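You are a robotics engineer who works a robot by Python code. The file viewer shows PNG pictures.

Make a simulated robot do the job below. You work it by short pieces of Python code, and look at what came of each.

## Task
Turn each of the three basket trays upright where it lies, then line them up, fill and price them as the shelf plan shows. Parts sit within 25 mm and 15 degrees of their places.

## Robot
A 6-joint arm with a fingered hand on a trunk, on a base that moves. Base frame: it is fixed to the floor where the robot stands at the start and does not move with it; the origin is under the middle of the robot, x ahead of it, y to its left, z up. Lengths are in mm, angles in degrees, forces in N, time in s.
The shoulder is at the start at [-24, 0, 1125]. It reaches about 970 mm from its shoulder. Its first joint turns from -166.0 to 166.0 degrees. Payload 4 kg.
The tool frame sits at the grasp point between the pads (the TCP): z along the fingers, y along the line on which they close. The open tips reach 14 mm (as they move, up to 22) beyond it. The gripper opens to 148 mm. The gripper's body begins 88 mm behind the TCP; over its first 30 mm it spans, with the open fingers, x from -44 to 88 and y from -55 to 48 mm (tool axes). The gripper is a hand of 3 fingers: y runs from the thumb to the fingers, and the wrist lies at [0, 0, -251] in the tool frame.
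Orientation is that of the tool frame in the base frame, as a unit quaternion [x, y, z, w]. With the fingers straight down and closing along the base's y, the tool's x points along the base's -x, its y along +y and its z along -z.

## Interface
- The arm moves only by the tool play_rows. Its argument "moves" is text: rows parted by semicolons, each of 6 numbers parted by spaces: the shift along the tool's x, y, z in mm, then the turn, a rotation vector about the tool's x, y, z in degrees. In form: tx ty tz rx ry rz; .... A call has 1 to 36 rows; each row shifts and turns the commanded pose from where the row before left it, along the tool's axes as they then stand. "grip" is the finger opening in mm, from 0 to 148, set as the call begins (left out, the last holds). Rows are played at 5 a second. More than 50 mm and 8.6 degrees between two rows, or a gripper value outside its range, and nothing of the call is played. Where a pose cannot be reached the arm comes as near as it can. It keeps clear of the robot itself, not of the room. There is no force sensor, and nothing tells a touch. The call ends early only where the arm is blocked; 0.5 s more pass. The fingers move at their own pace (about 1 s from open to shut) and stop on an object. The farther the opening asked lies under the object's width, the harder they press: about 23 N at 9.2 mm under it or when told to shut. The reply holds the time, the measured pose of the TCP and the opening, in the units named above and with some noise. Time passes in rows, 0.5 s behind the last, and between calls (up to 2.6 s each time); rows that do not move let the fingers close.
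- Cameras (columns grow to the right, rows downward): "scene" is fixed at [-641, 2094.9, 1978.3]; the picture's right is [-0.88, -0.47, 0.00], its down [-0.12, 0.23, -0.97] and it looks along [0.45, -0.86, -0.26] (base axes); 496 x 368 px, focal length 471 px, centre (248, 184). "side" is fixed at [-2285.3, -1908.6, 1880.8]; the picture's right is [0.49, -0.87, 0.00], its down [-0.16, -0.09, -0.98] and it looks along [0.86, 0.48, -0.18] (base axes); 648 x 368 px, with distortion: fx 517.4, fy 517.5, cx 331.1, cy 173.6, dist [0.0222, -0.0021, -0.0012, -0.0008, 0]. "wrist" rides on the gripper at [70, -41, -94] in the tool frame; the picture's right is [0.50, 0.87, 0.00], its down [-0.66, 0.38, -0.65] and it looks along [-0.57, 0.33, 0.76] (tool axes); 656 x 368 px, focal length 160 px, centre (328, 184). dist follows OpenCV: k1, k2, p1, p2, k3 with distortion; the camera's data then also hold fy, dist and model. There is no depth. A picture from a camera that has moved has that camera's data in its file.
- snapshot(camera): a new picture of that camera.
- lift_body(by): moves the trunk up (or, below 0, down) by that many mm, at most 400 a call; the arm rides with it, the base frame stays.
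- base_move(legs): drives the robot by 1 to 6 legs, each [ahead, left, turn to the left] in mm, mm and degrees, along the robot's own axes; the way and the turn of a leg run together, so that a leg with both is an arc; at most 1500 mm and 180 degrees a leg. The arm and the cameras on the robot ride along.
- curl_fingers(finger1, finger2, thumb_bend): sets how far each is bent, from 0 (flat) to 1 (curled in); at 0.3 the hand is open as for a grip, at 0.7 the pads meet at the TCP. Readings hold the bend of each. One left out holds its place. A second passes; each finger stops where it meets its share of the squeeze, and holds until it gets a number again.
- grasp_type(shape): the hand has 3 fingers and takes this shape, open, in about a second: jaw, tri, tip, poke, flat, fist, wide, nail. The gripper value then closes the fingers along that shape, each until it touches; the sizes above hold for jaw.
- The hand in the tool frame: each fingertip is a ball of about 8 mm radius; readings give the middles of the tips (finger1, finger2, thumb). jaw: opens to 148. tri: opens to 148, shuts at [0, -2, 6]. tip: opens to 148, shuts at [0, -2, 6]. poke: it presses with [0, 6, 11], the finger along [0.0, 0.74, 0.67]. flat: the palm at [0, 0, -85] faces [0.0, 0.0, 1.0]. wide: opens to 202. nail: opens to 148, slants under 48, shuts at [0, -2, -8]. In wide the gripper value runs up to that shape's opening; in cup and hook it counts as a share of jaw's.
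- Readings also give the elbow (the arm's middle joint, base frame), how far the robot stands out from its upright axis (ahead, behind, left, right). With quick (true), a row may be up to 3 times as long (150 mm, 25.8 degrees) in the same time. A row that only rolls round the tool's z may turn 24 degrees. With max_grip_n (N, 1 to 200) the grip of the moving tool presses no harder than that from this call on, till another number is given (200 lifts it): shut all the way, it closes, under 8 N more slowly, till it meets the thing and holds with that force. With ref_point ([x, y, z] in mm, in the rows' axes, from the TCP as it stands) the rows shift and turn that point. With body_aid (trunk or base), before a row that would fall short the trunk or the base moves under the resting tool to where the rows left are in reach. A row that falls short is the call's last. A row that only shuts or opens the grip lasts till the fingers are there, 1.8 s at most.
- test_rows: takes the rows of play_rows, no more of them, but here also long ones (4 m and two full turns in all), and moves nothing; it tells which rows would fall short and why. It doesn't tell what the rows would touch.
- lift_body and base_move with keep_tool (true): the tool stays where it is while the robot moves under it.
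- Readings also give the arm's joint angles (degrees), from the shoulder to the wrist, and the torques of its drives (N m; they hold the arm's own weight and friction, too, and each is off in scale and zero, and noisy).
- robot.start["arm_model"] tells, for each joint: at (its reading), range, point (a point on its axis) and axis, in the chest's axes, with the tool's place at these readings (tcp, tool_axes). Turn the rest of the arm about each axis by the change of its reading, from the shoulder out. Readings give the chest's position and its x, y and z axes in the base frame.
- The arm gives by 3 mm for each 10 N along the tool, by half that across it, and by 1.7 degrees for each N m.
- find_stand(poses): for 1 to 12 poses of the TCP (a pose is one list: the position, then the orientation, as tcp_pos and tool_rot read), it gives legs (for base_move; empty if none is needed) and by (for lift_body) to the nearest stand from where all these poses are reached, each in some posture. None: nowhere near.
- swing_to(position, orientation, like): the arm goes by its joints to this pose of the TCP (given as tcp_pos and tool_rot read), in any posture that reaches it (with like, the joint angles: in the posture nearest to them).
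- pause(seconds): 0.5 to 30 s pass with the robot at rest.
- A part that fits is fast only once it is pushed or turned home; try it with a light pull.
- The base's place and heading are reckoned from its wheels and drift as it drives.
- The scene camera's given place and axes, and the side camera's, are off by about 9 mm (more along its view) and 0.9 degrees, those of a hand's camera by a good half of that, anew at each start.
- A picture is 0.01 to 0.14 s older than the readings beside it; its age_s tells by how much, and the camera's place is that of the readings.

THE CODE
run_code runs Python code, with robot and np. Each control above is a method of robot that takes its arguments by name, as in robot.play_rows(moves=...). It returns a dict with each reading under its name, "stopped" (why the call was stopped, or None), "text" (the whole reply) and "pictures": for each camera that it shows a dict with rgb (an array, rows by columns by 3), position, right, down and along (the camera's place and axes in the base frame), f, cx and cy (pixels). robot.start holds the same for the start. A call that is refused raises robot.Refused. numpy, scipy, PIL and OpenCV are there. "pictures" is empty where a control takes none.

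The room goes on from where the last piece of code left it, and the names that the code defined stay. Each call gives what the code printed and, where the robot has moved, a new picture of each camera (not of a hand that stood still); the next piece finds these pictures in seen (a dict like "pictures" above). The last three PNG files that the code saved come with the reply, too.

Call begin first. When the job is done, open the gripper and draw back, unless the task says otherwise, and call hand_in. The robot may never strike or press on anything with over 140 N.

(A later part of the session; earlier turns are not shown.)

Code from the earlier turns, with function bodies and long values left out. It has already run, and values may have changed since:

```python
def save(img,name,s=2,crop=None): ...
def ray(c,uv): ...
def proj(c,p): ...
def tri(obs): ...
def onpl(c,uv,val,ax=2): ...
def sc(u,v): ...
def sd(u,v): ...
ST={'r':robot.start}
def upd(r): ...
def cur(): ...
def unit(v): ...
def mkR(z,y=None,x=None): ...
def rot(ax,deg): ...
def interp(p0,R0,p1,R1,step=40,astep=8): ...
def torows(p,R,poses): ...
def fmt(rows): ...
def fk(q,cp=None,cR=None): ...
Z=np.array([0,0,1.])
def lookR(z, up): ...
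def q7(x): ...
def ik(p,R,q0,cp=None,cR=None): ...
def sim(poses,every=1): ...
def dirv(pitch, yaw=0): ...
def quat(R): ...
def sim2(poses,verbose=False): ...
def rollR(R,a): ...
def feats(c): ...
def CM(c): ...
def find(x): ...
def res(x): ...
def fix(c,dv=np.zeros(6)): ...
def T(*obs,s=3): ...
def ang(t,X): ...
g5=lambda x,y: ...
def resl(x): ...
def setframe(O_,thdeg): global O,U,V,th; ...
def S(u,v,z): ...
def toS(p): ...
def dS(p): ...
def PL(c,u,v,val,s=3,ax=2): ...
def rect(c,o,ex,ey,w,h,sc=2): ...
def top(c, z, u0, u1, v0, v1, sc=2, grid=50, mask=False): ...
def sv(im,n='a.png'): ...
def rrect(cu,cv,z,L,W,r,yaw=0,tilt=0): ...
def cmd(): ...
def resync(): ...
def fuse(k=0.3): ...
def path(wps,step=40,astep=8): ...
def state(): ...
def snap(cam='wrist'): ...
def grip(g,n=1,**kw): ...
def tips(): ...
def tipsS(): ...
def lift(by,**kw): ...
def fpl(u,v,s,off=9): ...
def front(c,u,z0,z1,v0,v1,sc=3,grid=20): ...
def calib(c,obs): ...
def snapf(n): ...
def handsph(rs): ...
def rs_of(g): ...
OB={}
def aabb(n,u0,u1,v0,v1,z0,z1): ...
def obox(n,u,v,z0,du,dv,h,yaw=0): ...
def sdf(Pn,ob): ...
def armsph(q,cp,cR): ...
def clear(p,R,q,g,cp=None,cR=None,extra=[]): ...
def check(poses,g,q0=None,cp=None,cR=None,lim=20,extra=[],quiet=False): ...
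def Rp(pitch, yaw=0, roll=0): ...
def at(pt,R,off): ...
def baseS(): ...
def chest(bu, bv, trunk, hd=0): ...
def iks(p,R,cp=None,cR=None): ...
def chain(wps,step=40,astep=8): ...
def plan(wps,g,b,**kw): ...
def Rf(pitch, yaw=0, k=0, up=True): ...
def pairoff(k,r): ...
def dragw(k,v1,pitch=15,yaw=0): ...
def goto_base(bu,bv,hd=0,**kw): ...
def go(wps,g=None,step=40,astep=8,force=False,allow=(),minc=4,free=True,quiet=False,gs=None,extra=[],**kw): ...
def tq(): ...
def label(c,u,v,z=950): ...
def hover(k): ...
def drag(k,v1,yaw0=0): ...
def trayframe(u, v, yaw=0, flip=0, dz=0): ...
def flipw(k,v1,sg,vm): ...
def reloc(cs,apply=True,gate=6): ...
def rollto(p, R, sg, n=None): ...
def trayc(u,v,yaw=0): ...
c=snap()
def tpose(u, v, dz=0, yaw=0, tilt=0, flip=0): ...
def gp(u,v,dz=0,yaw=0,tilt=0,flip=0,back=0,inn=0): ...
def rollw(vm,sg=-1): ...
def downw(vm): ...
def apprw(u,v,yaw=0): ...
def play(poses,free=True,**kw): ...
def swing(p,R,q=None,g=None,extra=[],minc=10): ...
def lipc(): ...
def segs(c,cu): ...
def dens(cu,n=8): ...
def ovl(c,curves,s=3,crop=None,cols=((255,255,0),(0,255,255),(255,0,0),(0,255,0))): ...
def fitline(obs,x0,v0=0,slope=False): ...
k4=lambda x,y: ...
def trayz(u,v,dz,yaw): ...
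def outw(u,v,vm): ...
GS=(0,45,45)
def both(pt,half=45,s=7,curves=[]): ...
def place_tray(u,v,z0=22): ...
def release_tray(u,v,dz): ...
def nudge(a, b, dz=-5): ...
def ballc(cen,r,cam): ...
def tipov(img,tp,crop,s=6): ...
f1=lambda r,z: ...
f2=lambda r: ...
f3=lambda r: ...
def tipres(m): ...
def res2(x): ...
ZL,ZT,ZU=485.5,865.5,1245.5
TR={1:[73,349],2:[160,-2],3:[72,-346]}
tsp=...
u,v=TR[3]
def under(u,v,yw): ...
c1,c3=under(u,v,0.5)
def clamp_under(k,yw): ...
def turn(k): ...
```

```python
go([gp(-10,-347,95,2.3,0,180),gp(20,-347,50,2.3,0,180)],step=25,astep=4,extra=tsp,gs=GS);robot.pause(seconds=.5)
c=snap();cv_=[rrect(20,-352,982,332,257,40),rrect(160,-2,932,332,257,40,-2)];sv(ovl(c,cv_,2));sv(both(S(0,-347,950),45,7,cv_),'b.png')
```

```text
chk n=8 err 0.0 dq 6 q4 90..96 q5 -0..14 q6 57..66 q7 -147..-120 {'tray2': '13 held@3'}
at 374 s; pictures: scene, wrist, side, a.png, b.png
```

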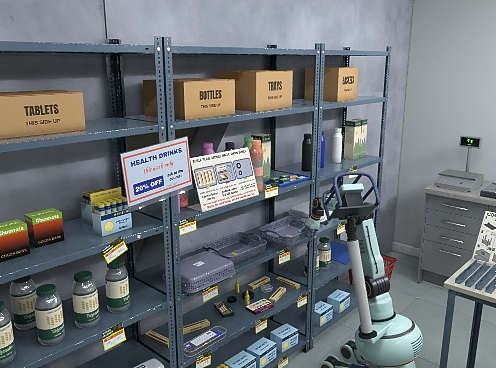

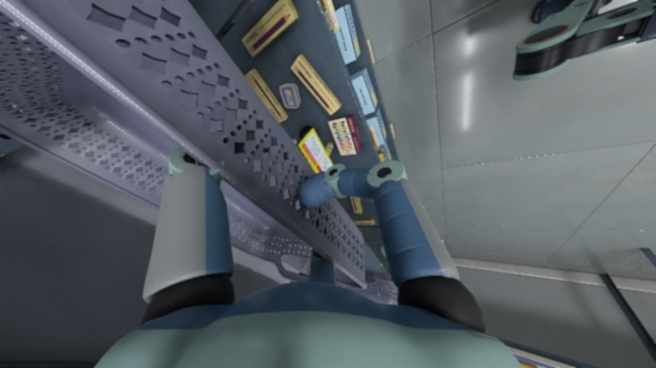

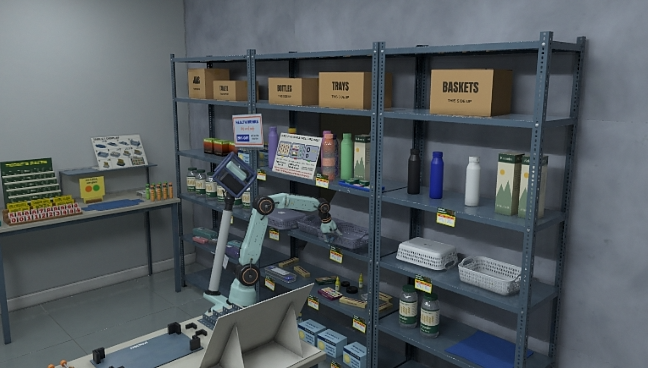

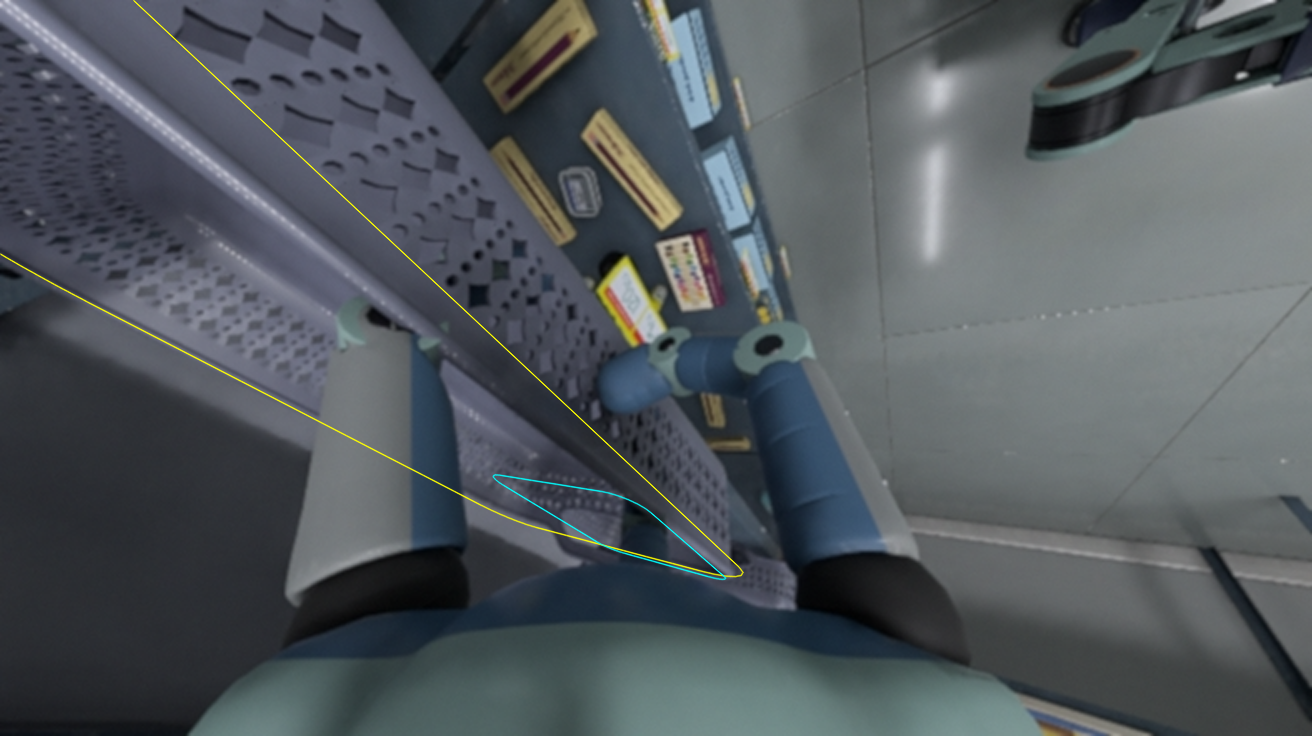

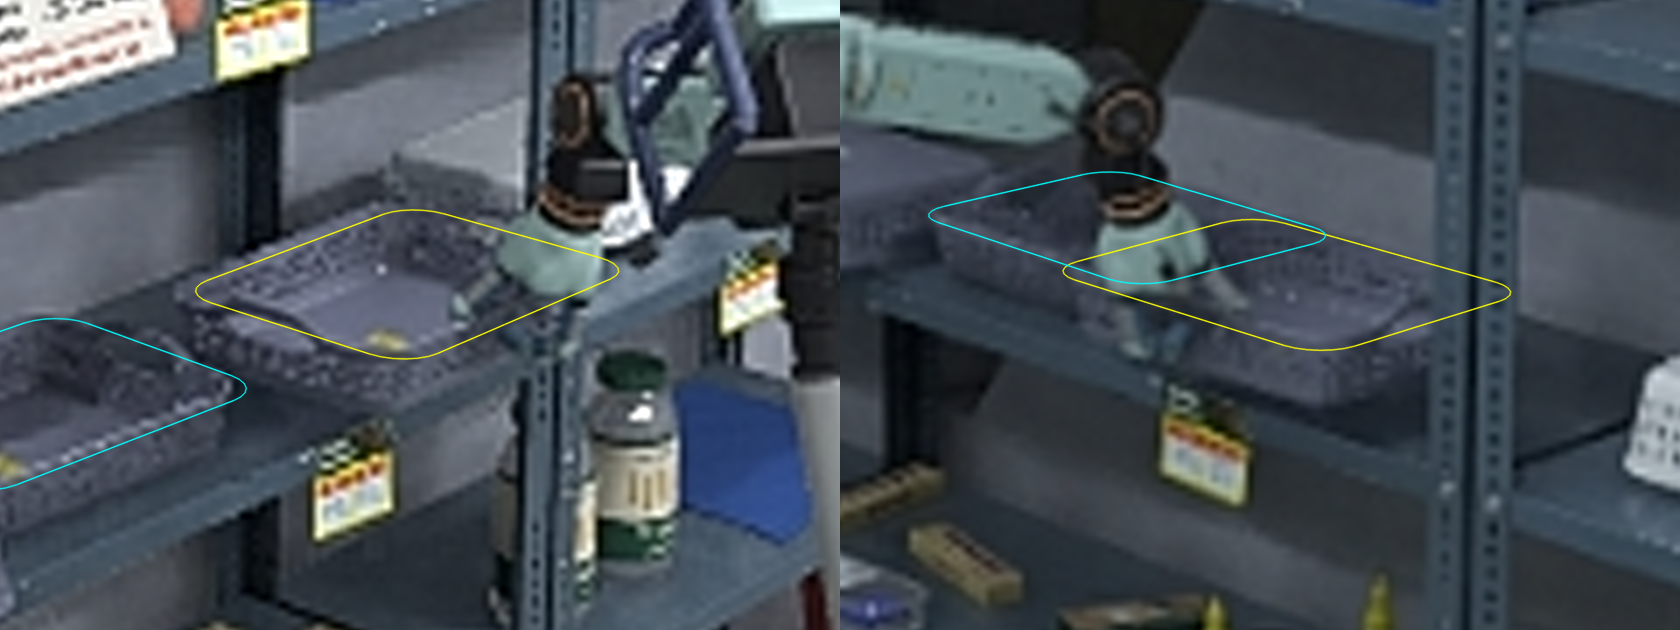

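```python
def place_tray(u,v,yw,z0=20):
    go([gp(u-60,v,z0+12,yw,0,180),gp(u,v,z0,yw,0,180)],step=25,astep=4,extra=tsp,gs=GS);robot.pause(seconds=.5)
    t0=tq()
    for dz in (6,0,-3,-6,-8,-10,-12):
        go([gp(u,v,dz,yw,0,180)],step=6,extra=tsp,gs=GS,allow=('bT',),quiet=True,free=False)
        d=tq()-t0;print(dz,d)
        if d[1]>2.2: break
    return dz
def release_tray(u,v,dz,yw=0):
    upd(robot.curl_fingers(finger1=0.70))
    go([gp(u,v,dz+3,yw,0,180,inn=4),gp(u,v,dz,yw,0,180,inn=5,back=66),gp(u-80,v,dz+25,yw,0,180,inn=5,back=66)],step=15,allow=('bT',),quiet=True)
def topview(v,u=-10,z=1035,pitch=38):
    p,R=S(u,v,z),lookR(dirv(pitch,0),Z)
    q7now=ST['r']['joint angles'][6]
    go([(S(-40,v,1010),None)] if toS(cmd()[0])[2]<1000 else [(None,None)],g=148,quiet=True)
    go(rollto(p,R,1) if q7now<40 else [(p,R)],quiet=True);robot.pause(seconds=.5);return snap()
dzp=place_tray(153,-347,2.3);release_tray(153,-347,dzp,2.3)
c1=topview(-230)
sv(top(c1,932.5,-50,310,-560,200,2.5 if False else 2,25))
```

```text
chk n=7 err 0.0 dq 5 q4 64..92 q5 10..14 q6 59..65 q7 -146..-138 {'postR': '18 held@6', 'tray2': '4 held@6'}
Traceback (most recent call last):
  File "code80", line 18, in <module>
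    dzp=place_tray(153,-347,2.3);release_tray(153,-347,dzp,2.3)
  File "code80", line 3, in place_tray
    go([gp(u-60,v,z0+12,yw,0,180),gp(u,v,z0,yw,0,180)],step=25,astep=4,extra=tsp,gs=GS);robot.pause(seconds=.5)
    ~~^^^^^^^^^^^^^^^^^^^^^^^^^^^^^^^^^^^^^^^^^^^^^^^^^^^^^^^^^^^^^^^^^^^^^^^^^^^^^^^^^
  File "code32", line 13, in go
    if (not ok or bad) and not force: raise RuntimeError('path refused %s'%bad)
                                      ^^^^^^^^^^^^^^^^^^^^^^^^^^^^^^^^^^^^^^^^^
RuntimeError: path refused {'tray2': (np.float64(3.970656726967917), 'held', 6)}
at 374 s; pictures: none, as the robot has not moved
```

```python
dzp=place_tray(153,-351,2.3);release_tray(153,-351,dzp,2.3)
obox('tray3',158,-352,ZT,257,334,86,0)
c1=topview(-230)
sv(top(c1,932.5,-50,310,-560,200,2,25))
```

```text
chk n=7 err 0.0 dq 5 q4 63..92 q5 10..14 q6 59..65 q7 -146..-139 {'postR': '14 held@5', 'tray2': '8 held@6'}
6 [-0.7 -0.1 -0.8 -0.2  0.   0.1]
0 [ 0.2 -0.3 -0.2 -0.2  0.1 -0. ]
-3 [-0.4 -0.1  0.1 -0.2  0.2 -0. ]
-6 [-0.2  0.4  0.4 -0.2  0.2 -0.1]
-8 [-0.2  2.2  1.1 -0.4  0.4 -0.1]
-10 [-0.1  3.7  2.2 -0.5  0.8 -0.1]
at 393 s; pictures: scene, wrist, side, a.png
```

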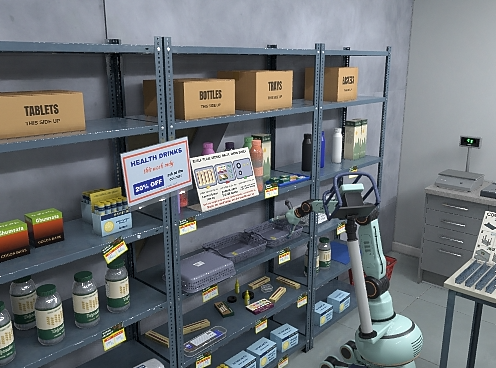

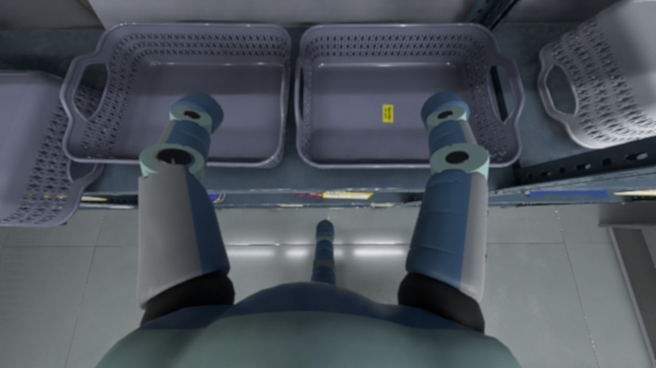

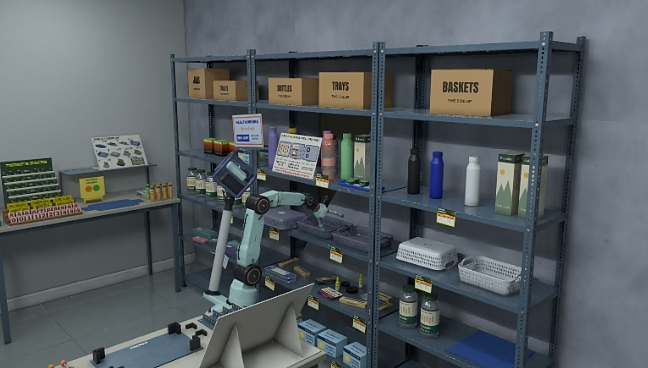

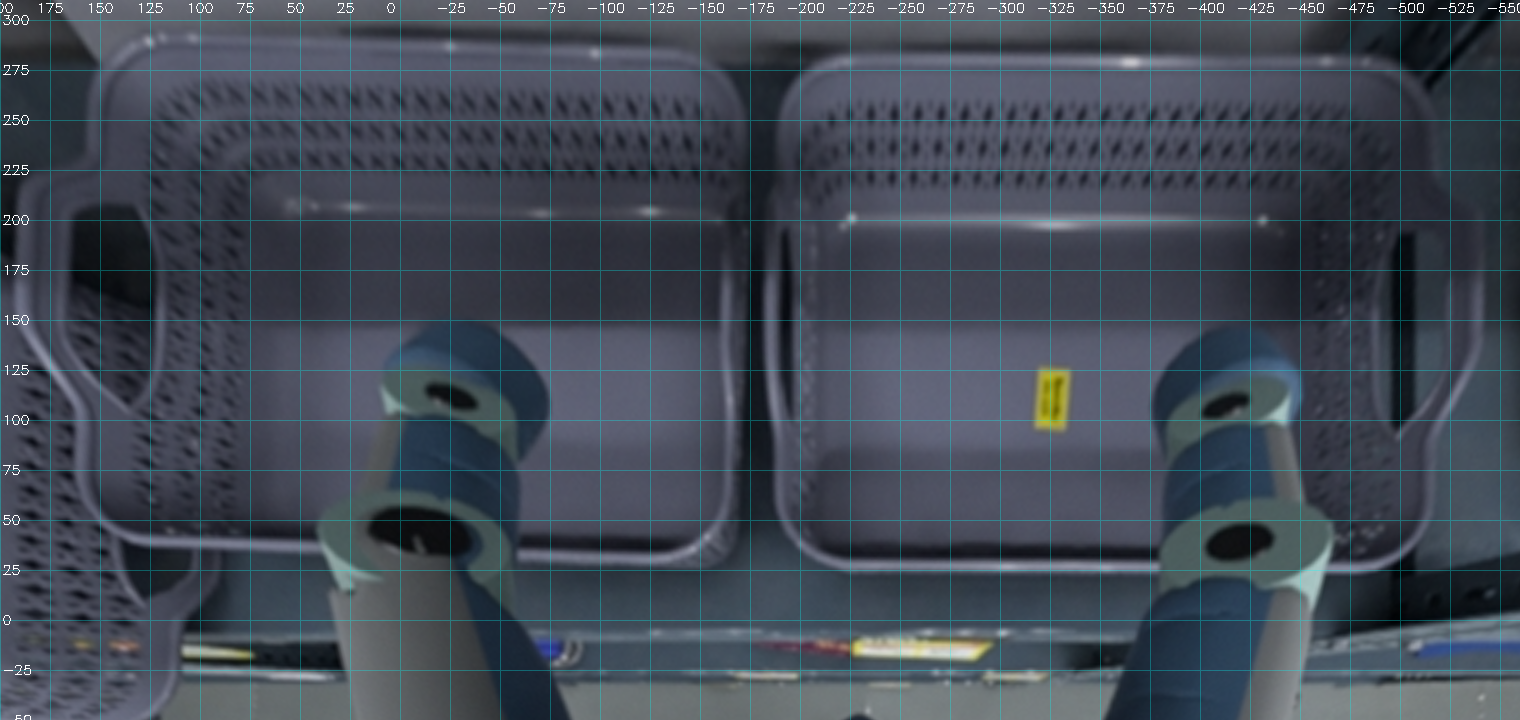

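```python
TR[3]=[153,-352];obox('tray3',153,-352,ZT,257,334,86,0);obox('tray2',160,-4,ZT,257,334,86,-2)
go([(S(-120,-230,1060),None)],quiet=True)
goto_base(-640,100);goto_base(-808,345)
swing(S(-260,baseS()[1],1080),Rf(0,0,0,True))
c1,c3=under(73,349,-1.7)
```

```text
base [-636.9  112.2   -0.8]
base [-813.9  352.7   -0.9]
swing to [ -0.8 -19.4 126.9   0.2 -31.6  59.6] clear (np.float64(204.27970015884156), 'tray1', 'tip2')
t 403.2 tcpS [-260.4  353.3 1080.1] z [1.0, -0.0, 0.0] y [-0.0, -0.86, 0.5] gap 147.2 q [ -0.7 -19.5 127.    0.2 -31.5  59.6] trunk -2.0
chk n=5 err 0.0 dq 10 q4 127..131 q5 -1..0 q6 -78..-32 q7 60..60 {}
chk n=5 err 0.0 dq 10 q4 93..129 q5 -1..2 q6 -113..-77 q7 59..60 {}
chk n=4 err 0.0 dq 15 q4 49..94 q5 1..2 q6 -114..-109 q7 58..59 {'tray1': '15 tip2@3'}
t 408.1 tcpS [-69.8 353.2 864.1] z [0.42, -0.01, 0.91] y [-0.48, -0.85, 0.21] gap 72.2 q [  -0.9   70.6   49.1    0.7 -108.9   58.7] trunk -2.0
reloc n 21 inl 11 [-1.85, -0.01, -0.21, -0.91]
at 409 s; pictures: scene, wrist, side, a.png
```

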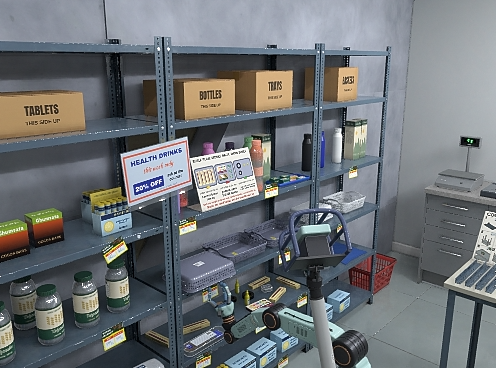

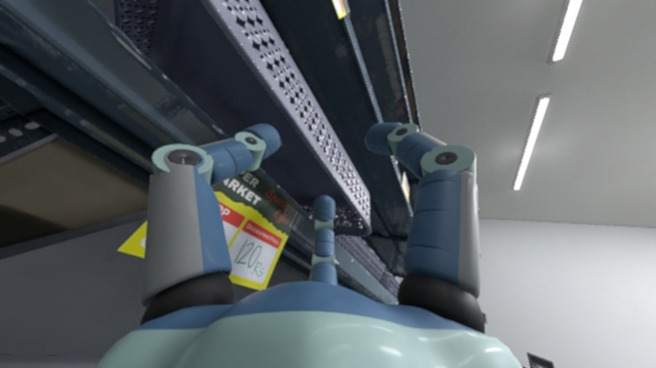

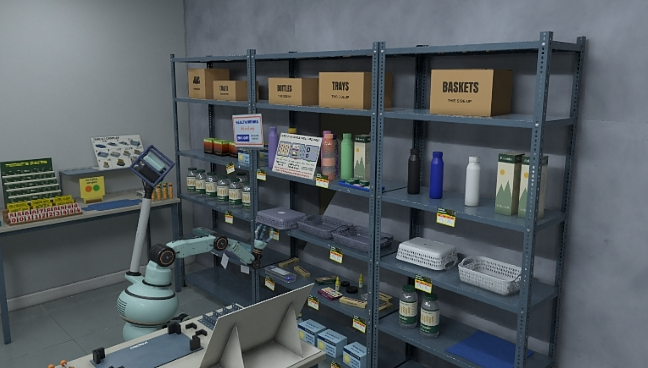

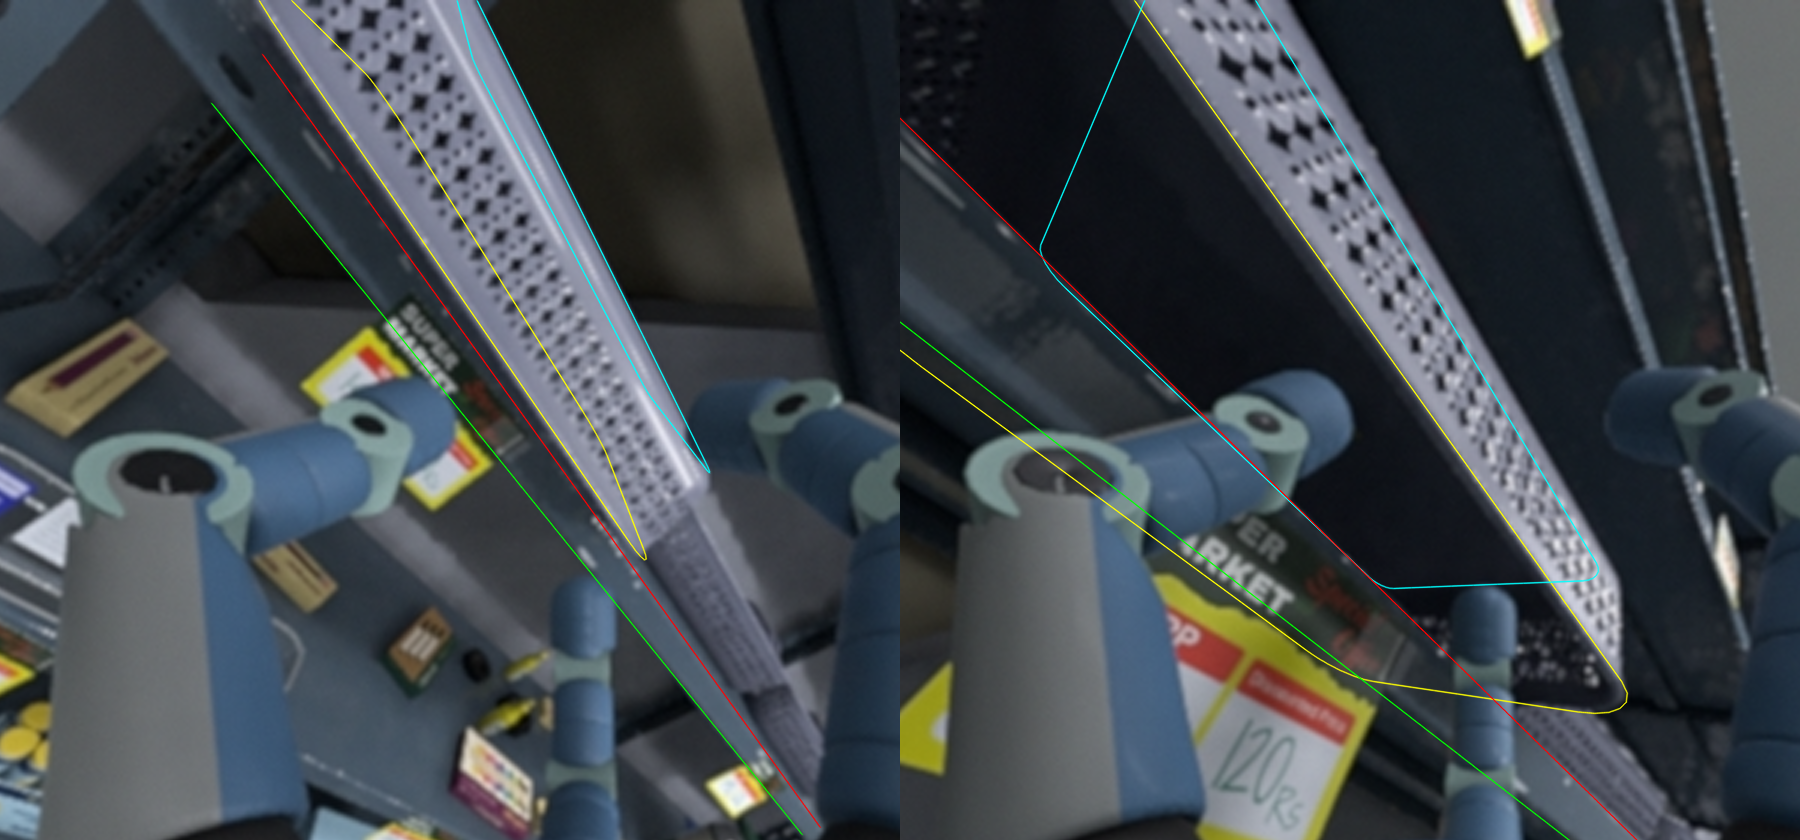

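```python
TR[1]=[74,349];clamp_under(1,-1.7)
```

```text
chk n=9 err 0.0 dq 5 q4 31..49 q5 0..1 q6 -109..-100 q7 58..59 {'tagTL': '19 f3.1@4'}
[0.85, 0.5, 0.38] [[ -7.6  -3.6 -21. ]
 [-39.7  20.2   6.1]
 [ -0.4 -44.7   6.4]] [ 0.3  0.9  0.6 -0.   0.3  0. ]
[0.86, 0.49, 0.34] [[ -8.   -4.6 -22.8]
 [-42.3  19.2   6.4]
 [  0.2 -45.8   5.9]] [ 0.3 -1.9 -0.7  0.  -0.4  0. ]
at 417 s; pictures: scene, wrist, side, a.png, b.png
```

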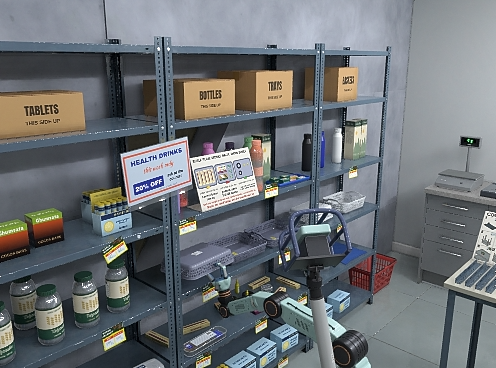

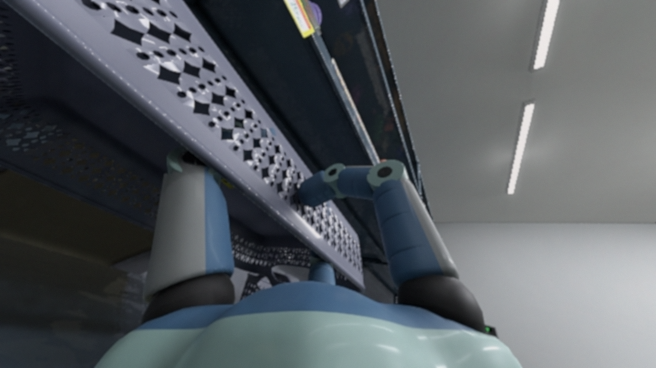

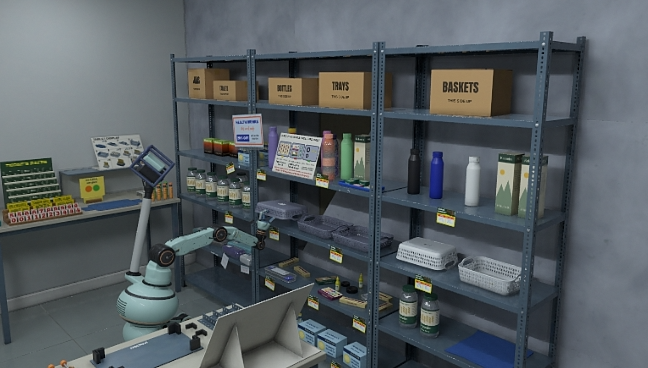

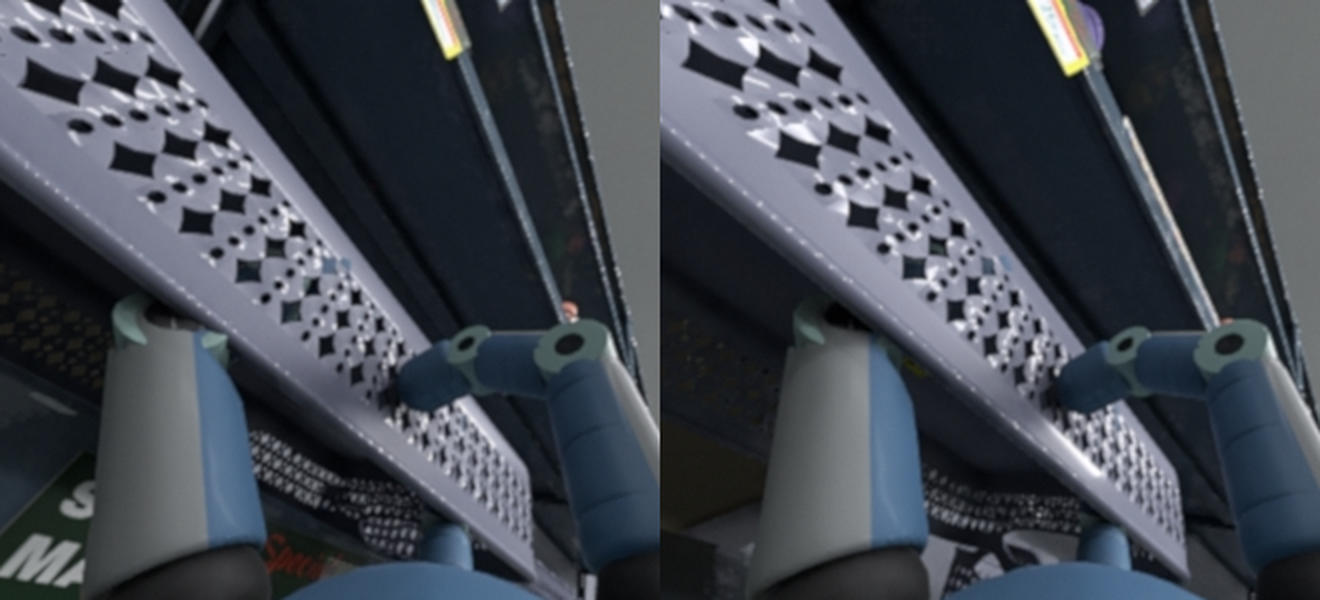

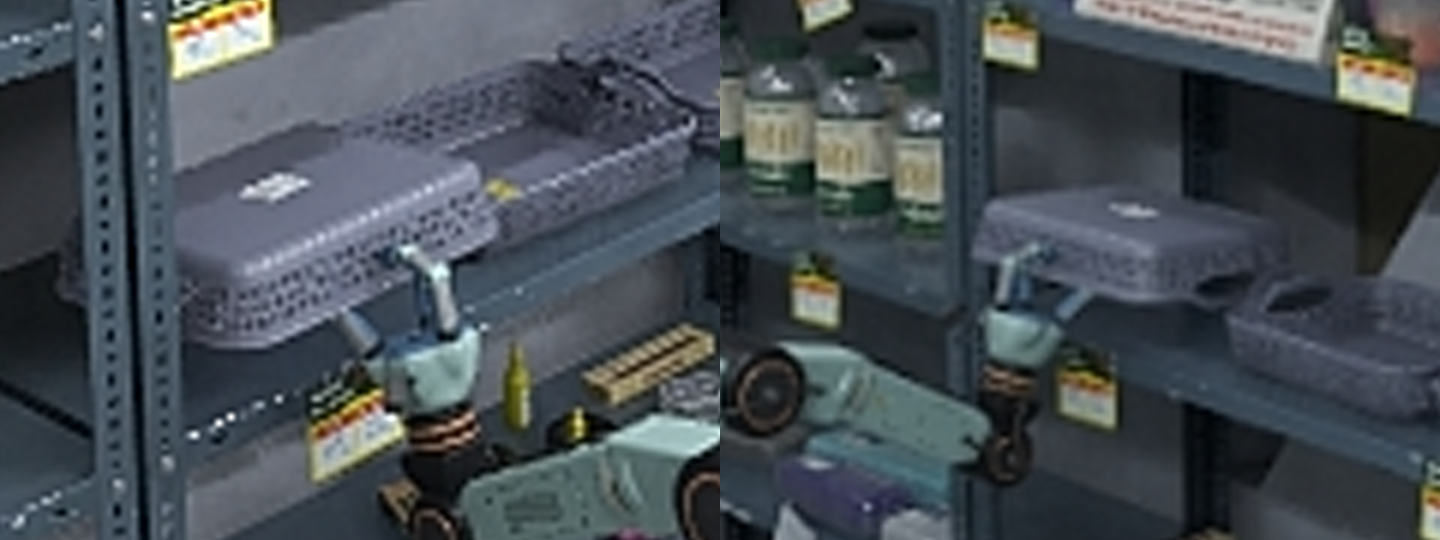

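```python
turn(1)
goto_base(-640,330,keep_tool=True);state();print(tips())
go([gp(-150,345,70,2.3,0,180),gp(-60,347,50,2.3,0,180)],step=25,astep=4,extra=tsp,gs=GS);robot.pause(seconds=.5)
c=snap();reloc([c],False);cv_=[rrect(-55,345,989,332,257,40),rrect(160,-2,932,332,257,40,-2),np.array([S(0,535,800),S(0,535,1200)])];sv(ovl(c,cv_,3))
```

```text
[ -8.3  -3.7 -22.5]
swing to [  -0.9  -22.4  114.2   -1.2   14.2 -118.9] clear (np.float64(82.79408692700048), 'tagUL', 'held')
t 432.9 tcpS [-283.9  353.3 1045.5] z [0.86, 0.0, -0.51] y [-0.26, 0.87, -0.43] gap 35.8 q [  -0.6  -22.4  113.9    0.6   14.8 -120.7] trunk -2.0
[[ -8.4  -3.2 -22. ]
 [-41.7  20.1   6.2]
 [ -0.5 -45.    6.4]]
base [-638.8  330.9   -0.9]
t 439.8 tcpS [-300.1  351.3  980.5] z [0.4, -0.0, -0.91] y [-0.45, 0.87, -0.2] gap 35.5 q [  -9.1  -34.4  117.7   -6.2   59.3 -110.2] trunk -2.0
[[ -8.4  -3.2 -22. ]
 [-41.7  20.1   6.2]
 [ -0.5 -45.    6.4]]
chk n=6 err 0.0 dq 5 q4 105..118 q5 -6..-1 q6 55..59 q7 -120..-110 {'postL': '19 held@4'}
reloc n 24 inl 15 [-0.44, -0.27, -0.19, -0.03]
at 442 s; pictures: scene, wrist, side, a.png
```

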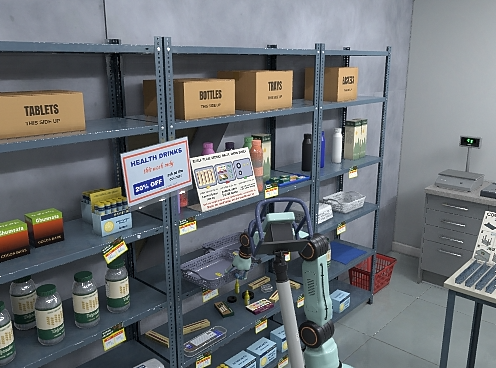

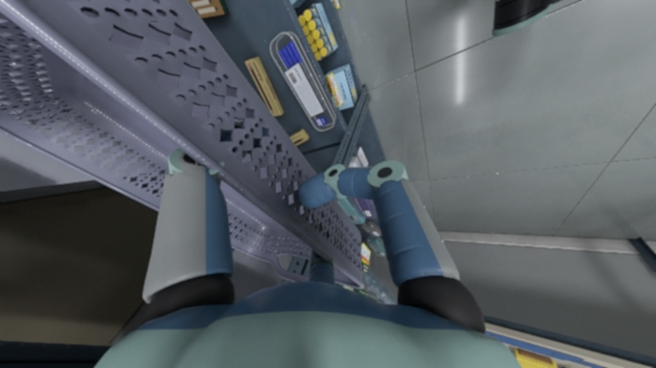

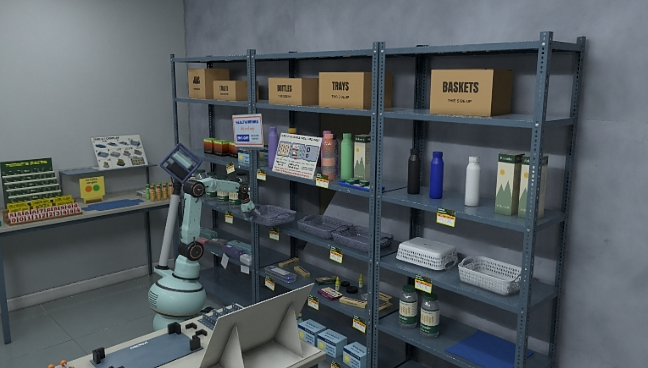

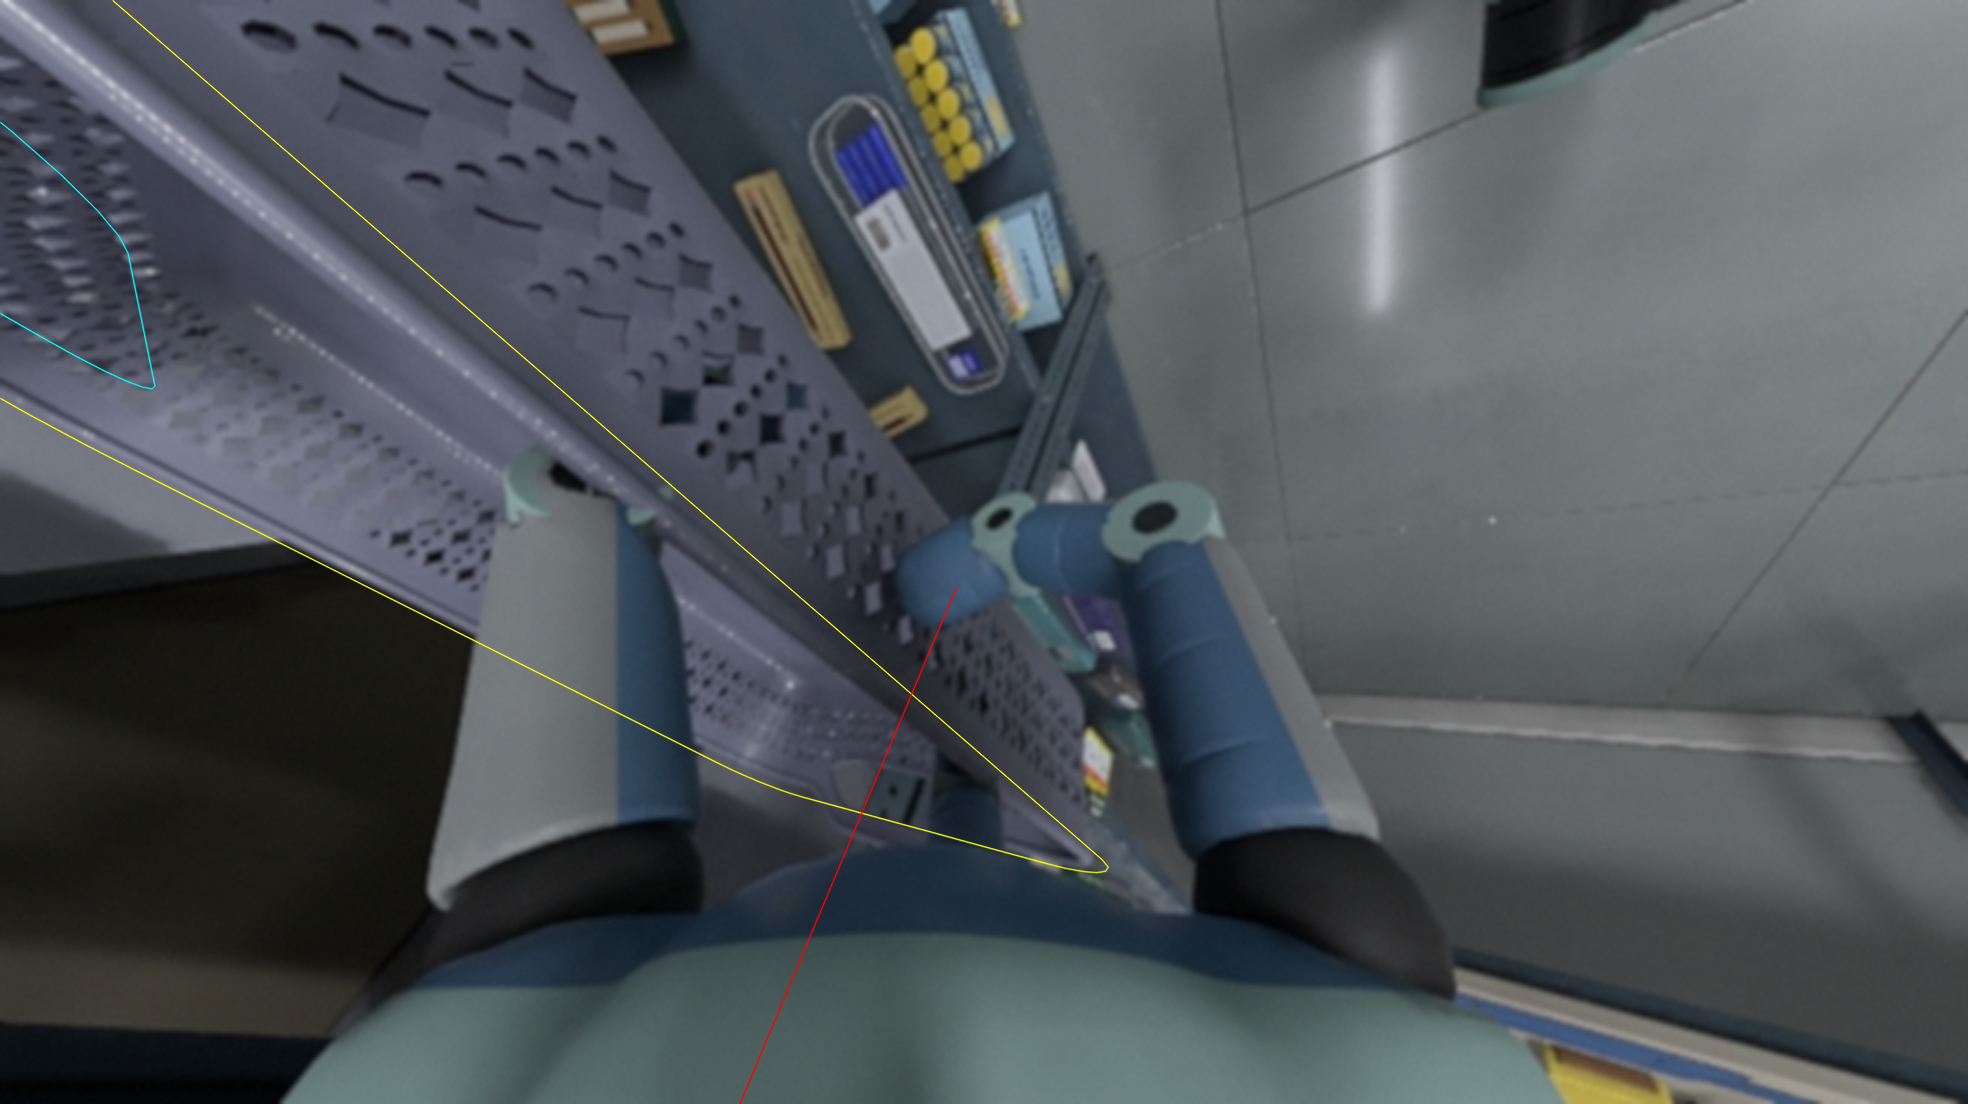

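```python
dzp=place_tray(157,349,2.3);release_tray(157,349,dzp,2.3)
obox('tray1',158,344,ZT,257,334,86,0)
c1=topview(230)
sv(top(c1,932.5,-50,310,-200,600,2,25))
```

```text
chk n=10 err 0.0 dq 6 q4 58..104 q5 -0..-0 q6 55..66 q7 -121..-120 {'tray2': '12 held@9'}
6 [ 0.4 -0.6 -0.2  0.   0.  -0. ]
0 [-0.  -0.2  0.2 -0.1  0.1 -0. ]
-3 [ 0.7 -0.1  0.3 -0.   0.1 -0. ]
-6 [-0.   1.4  0.7 -0.2  0.4 -0.1]
Traceback (most recent call last):
  File "code85", line 2, in <module>
    dzp=place_tray(157,349,2.3);release_tray(157,349,dzp,2.3)
  File "code80", line 6, in place_tray
    go([gp(u,v,dz,yw,0,180)],step=6,extra=tsp,gs=GS,allow=('bT',),quiet=True,free=False)
    ~~^^^^^^^^^^^^^^^^^^^^^^^^^^^^^^^^^^^^^^^^^^^^^^^^^^^^^^^^^^^^^^^^^^^^^^^^^^^^^^^^^^
  File "code32", line 13, in go
    if (not ok or bad) and not force: raise RuntimeError('path refused %s'%bad)
                                      ^^^^^^^^^^^^^^^^^^^^^^^^^^^^^^^^^^^^^^^^^
RuntimeError: path refused {'tagTL': (np.float64(3.0140747216250023), 'f1.2', 0)}
at 447 s; pictures: scene, wrist, side
```

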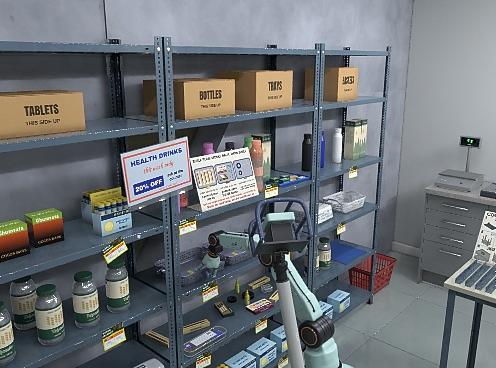

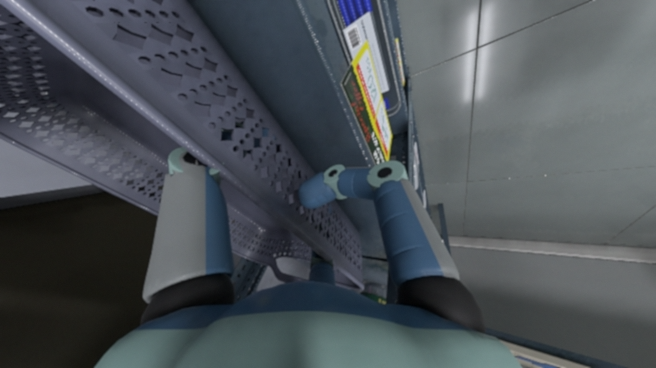

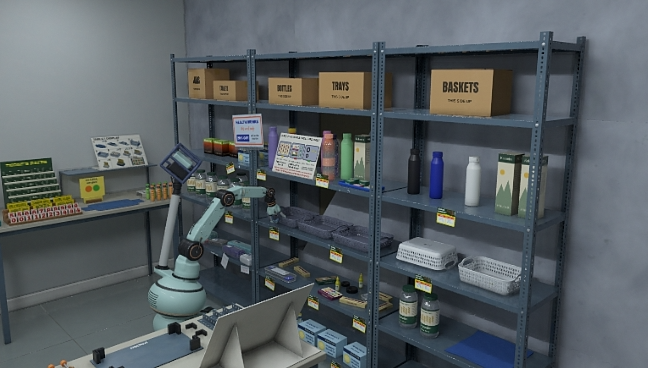

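```python
upd(robot.curl_fingers(finger1=0.71))
go([gp(157,349,-2,2.3,0,180,inn=4),gp(157,349,-6,2.3,0,180,inn=5,back=66),gp(77,349,19,2.3,0,180,inn=5,back=66)],step=15,allow=('bT','tagTL'),quiet=True)
obox('tray1',158,344,ZT,257,334,86,0)
c1=topview(230)
sv(top(c1,932.5,-50,310,-200,600,2,25))
```

```text
at 460 s; pictures: scene, wrist, side, a.png
```

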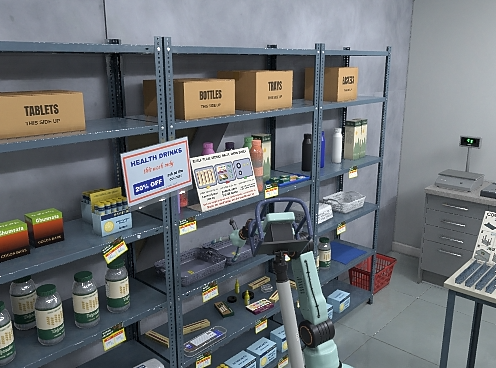

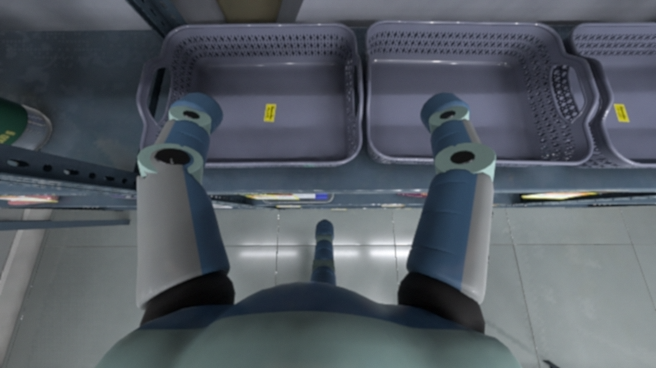

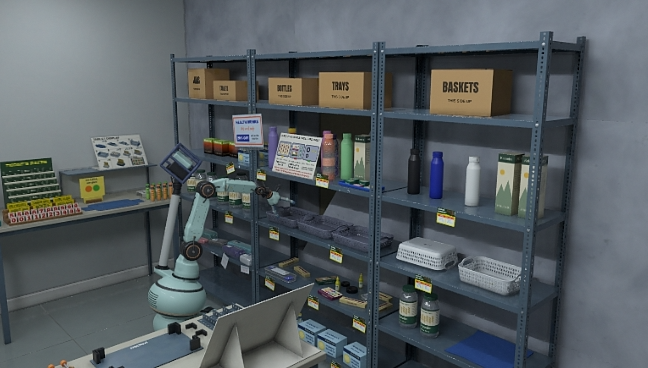

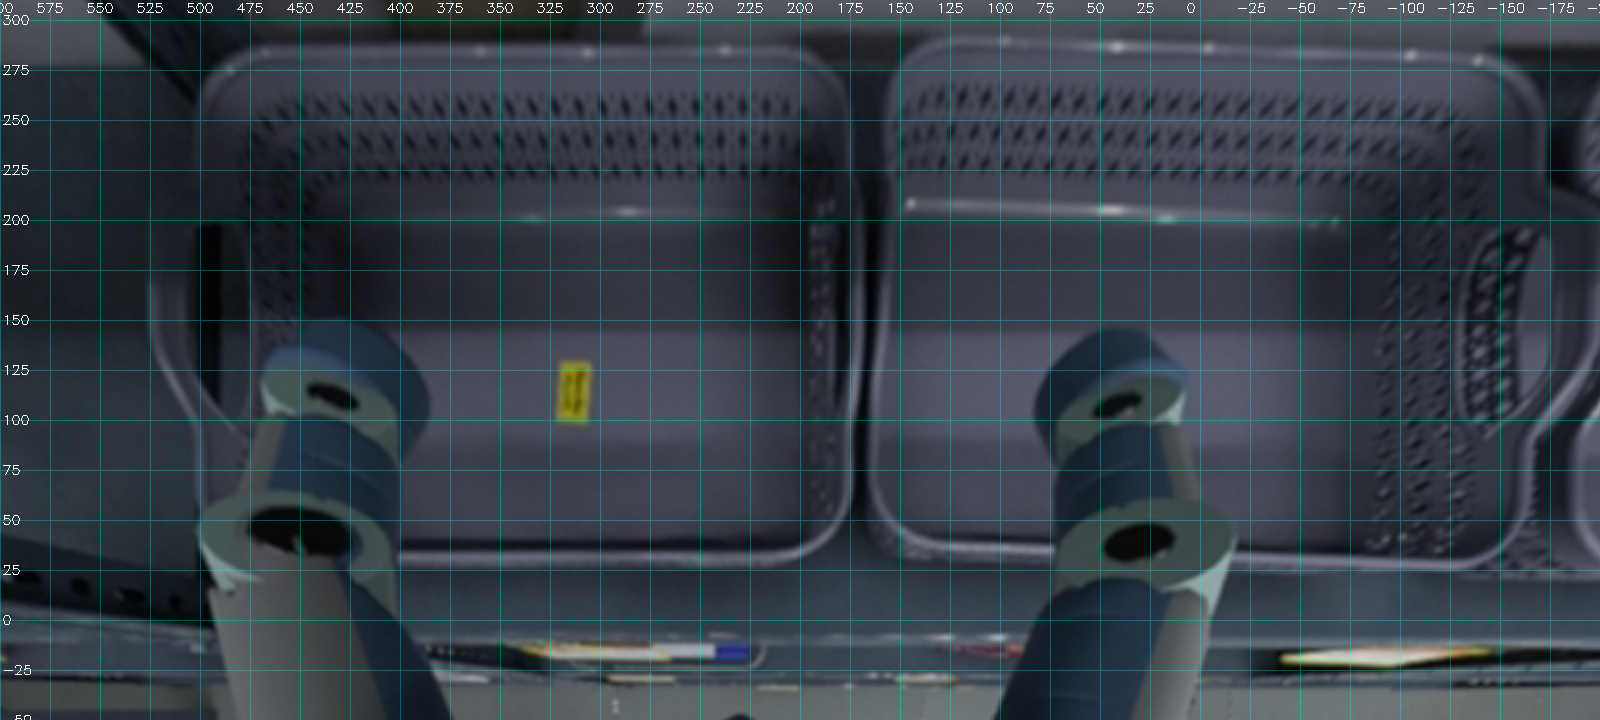

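```python
TR[1]=[158,338.5];obox('tray1',158,338.5,ZT,257,330,86,0)
def nudge(k,a,b,dz=-5):
    OB.pop('tray%d'%k,None)
    u,v,yw=a;yw+=2.3
    go([gp(u-40,v,dz+20,yw,0,180,inn=5,back=70),gp(u,v,dz,yw,0,180,inn=5,back=66)],g=72,quiet=True)
    upd(robot.curl_fingers(finger1=0.66))
    go([gp(u,v,dz,yw,0,180,inn=5),gp(u,v,dz,yw,0,180,inn=1)],step=15,allow=('bT','tagTR','tagTL'),quiet=True)
    r=upd(robot.curl_fingers(finger1=1.0));r=upd(robot.pause(seconds=0.5));print(r['bend'],tips()[0])
    u,v,yw=b;yw+=2.3
    go([gp(u,v,dz+3,yw,0,180,inn=1)],step=3,astep=0.7,allow=('bT','tagTR','tagTL'),quiet=True,free=False,gs=GS)
    go([gp(u,v,dz,yw,0,180,inn=1)],allow=('bT','tagTR','tagTL'),quiet=True,free=False,gs=GS)
    upd(robot.curl_fingers(finger1=0.71))
    go([gp(u,v,dz+3,yw,0,180,inn=4),gp(u,v,dz,yw,0,180,inn=5,back=66),gp(u-80,v,dz+25,yw,0,180,inn=5,back=66)],step=15,allow=('bT','tagTR','tagTL'),quiet=True)
    obox('tray%d'%k,b[0],b[1],ZT,257,330,86,b[2])
go([(S(-60,330,1040),None)],quiet=True)
goto_base(-630,-160)
go([(S(-130,-160,980),lookR(dirv(48,0),Z))]);robot.pause(seconds=.5);c2=snap();reloc([c2])
c1=topview(-160);sv(top(c1,932.5,-50,310,-560,240,2,25))
```

```text
base [-633.3 -162.3   -1.6]
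chk n=3 err 0.0 dq 4 q4 99..111 q5 -2..-1 q6 27..32 q7 122..123 {}
reloc n 52 inl 41 [-1.58, -4.78, -0.54, -0.63]
at 470 s; pictures: scene, wrist, side, a.png
```

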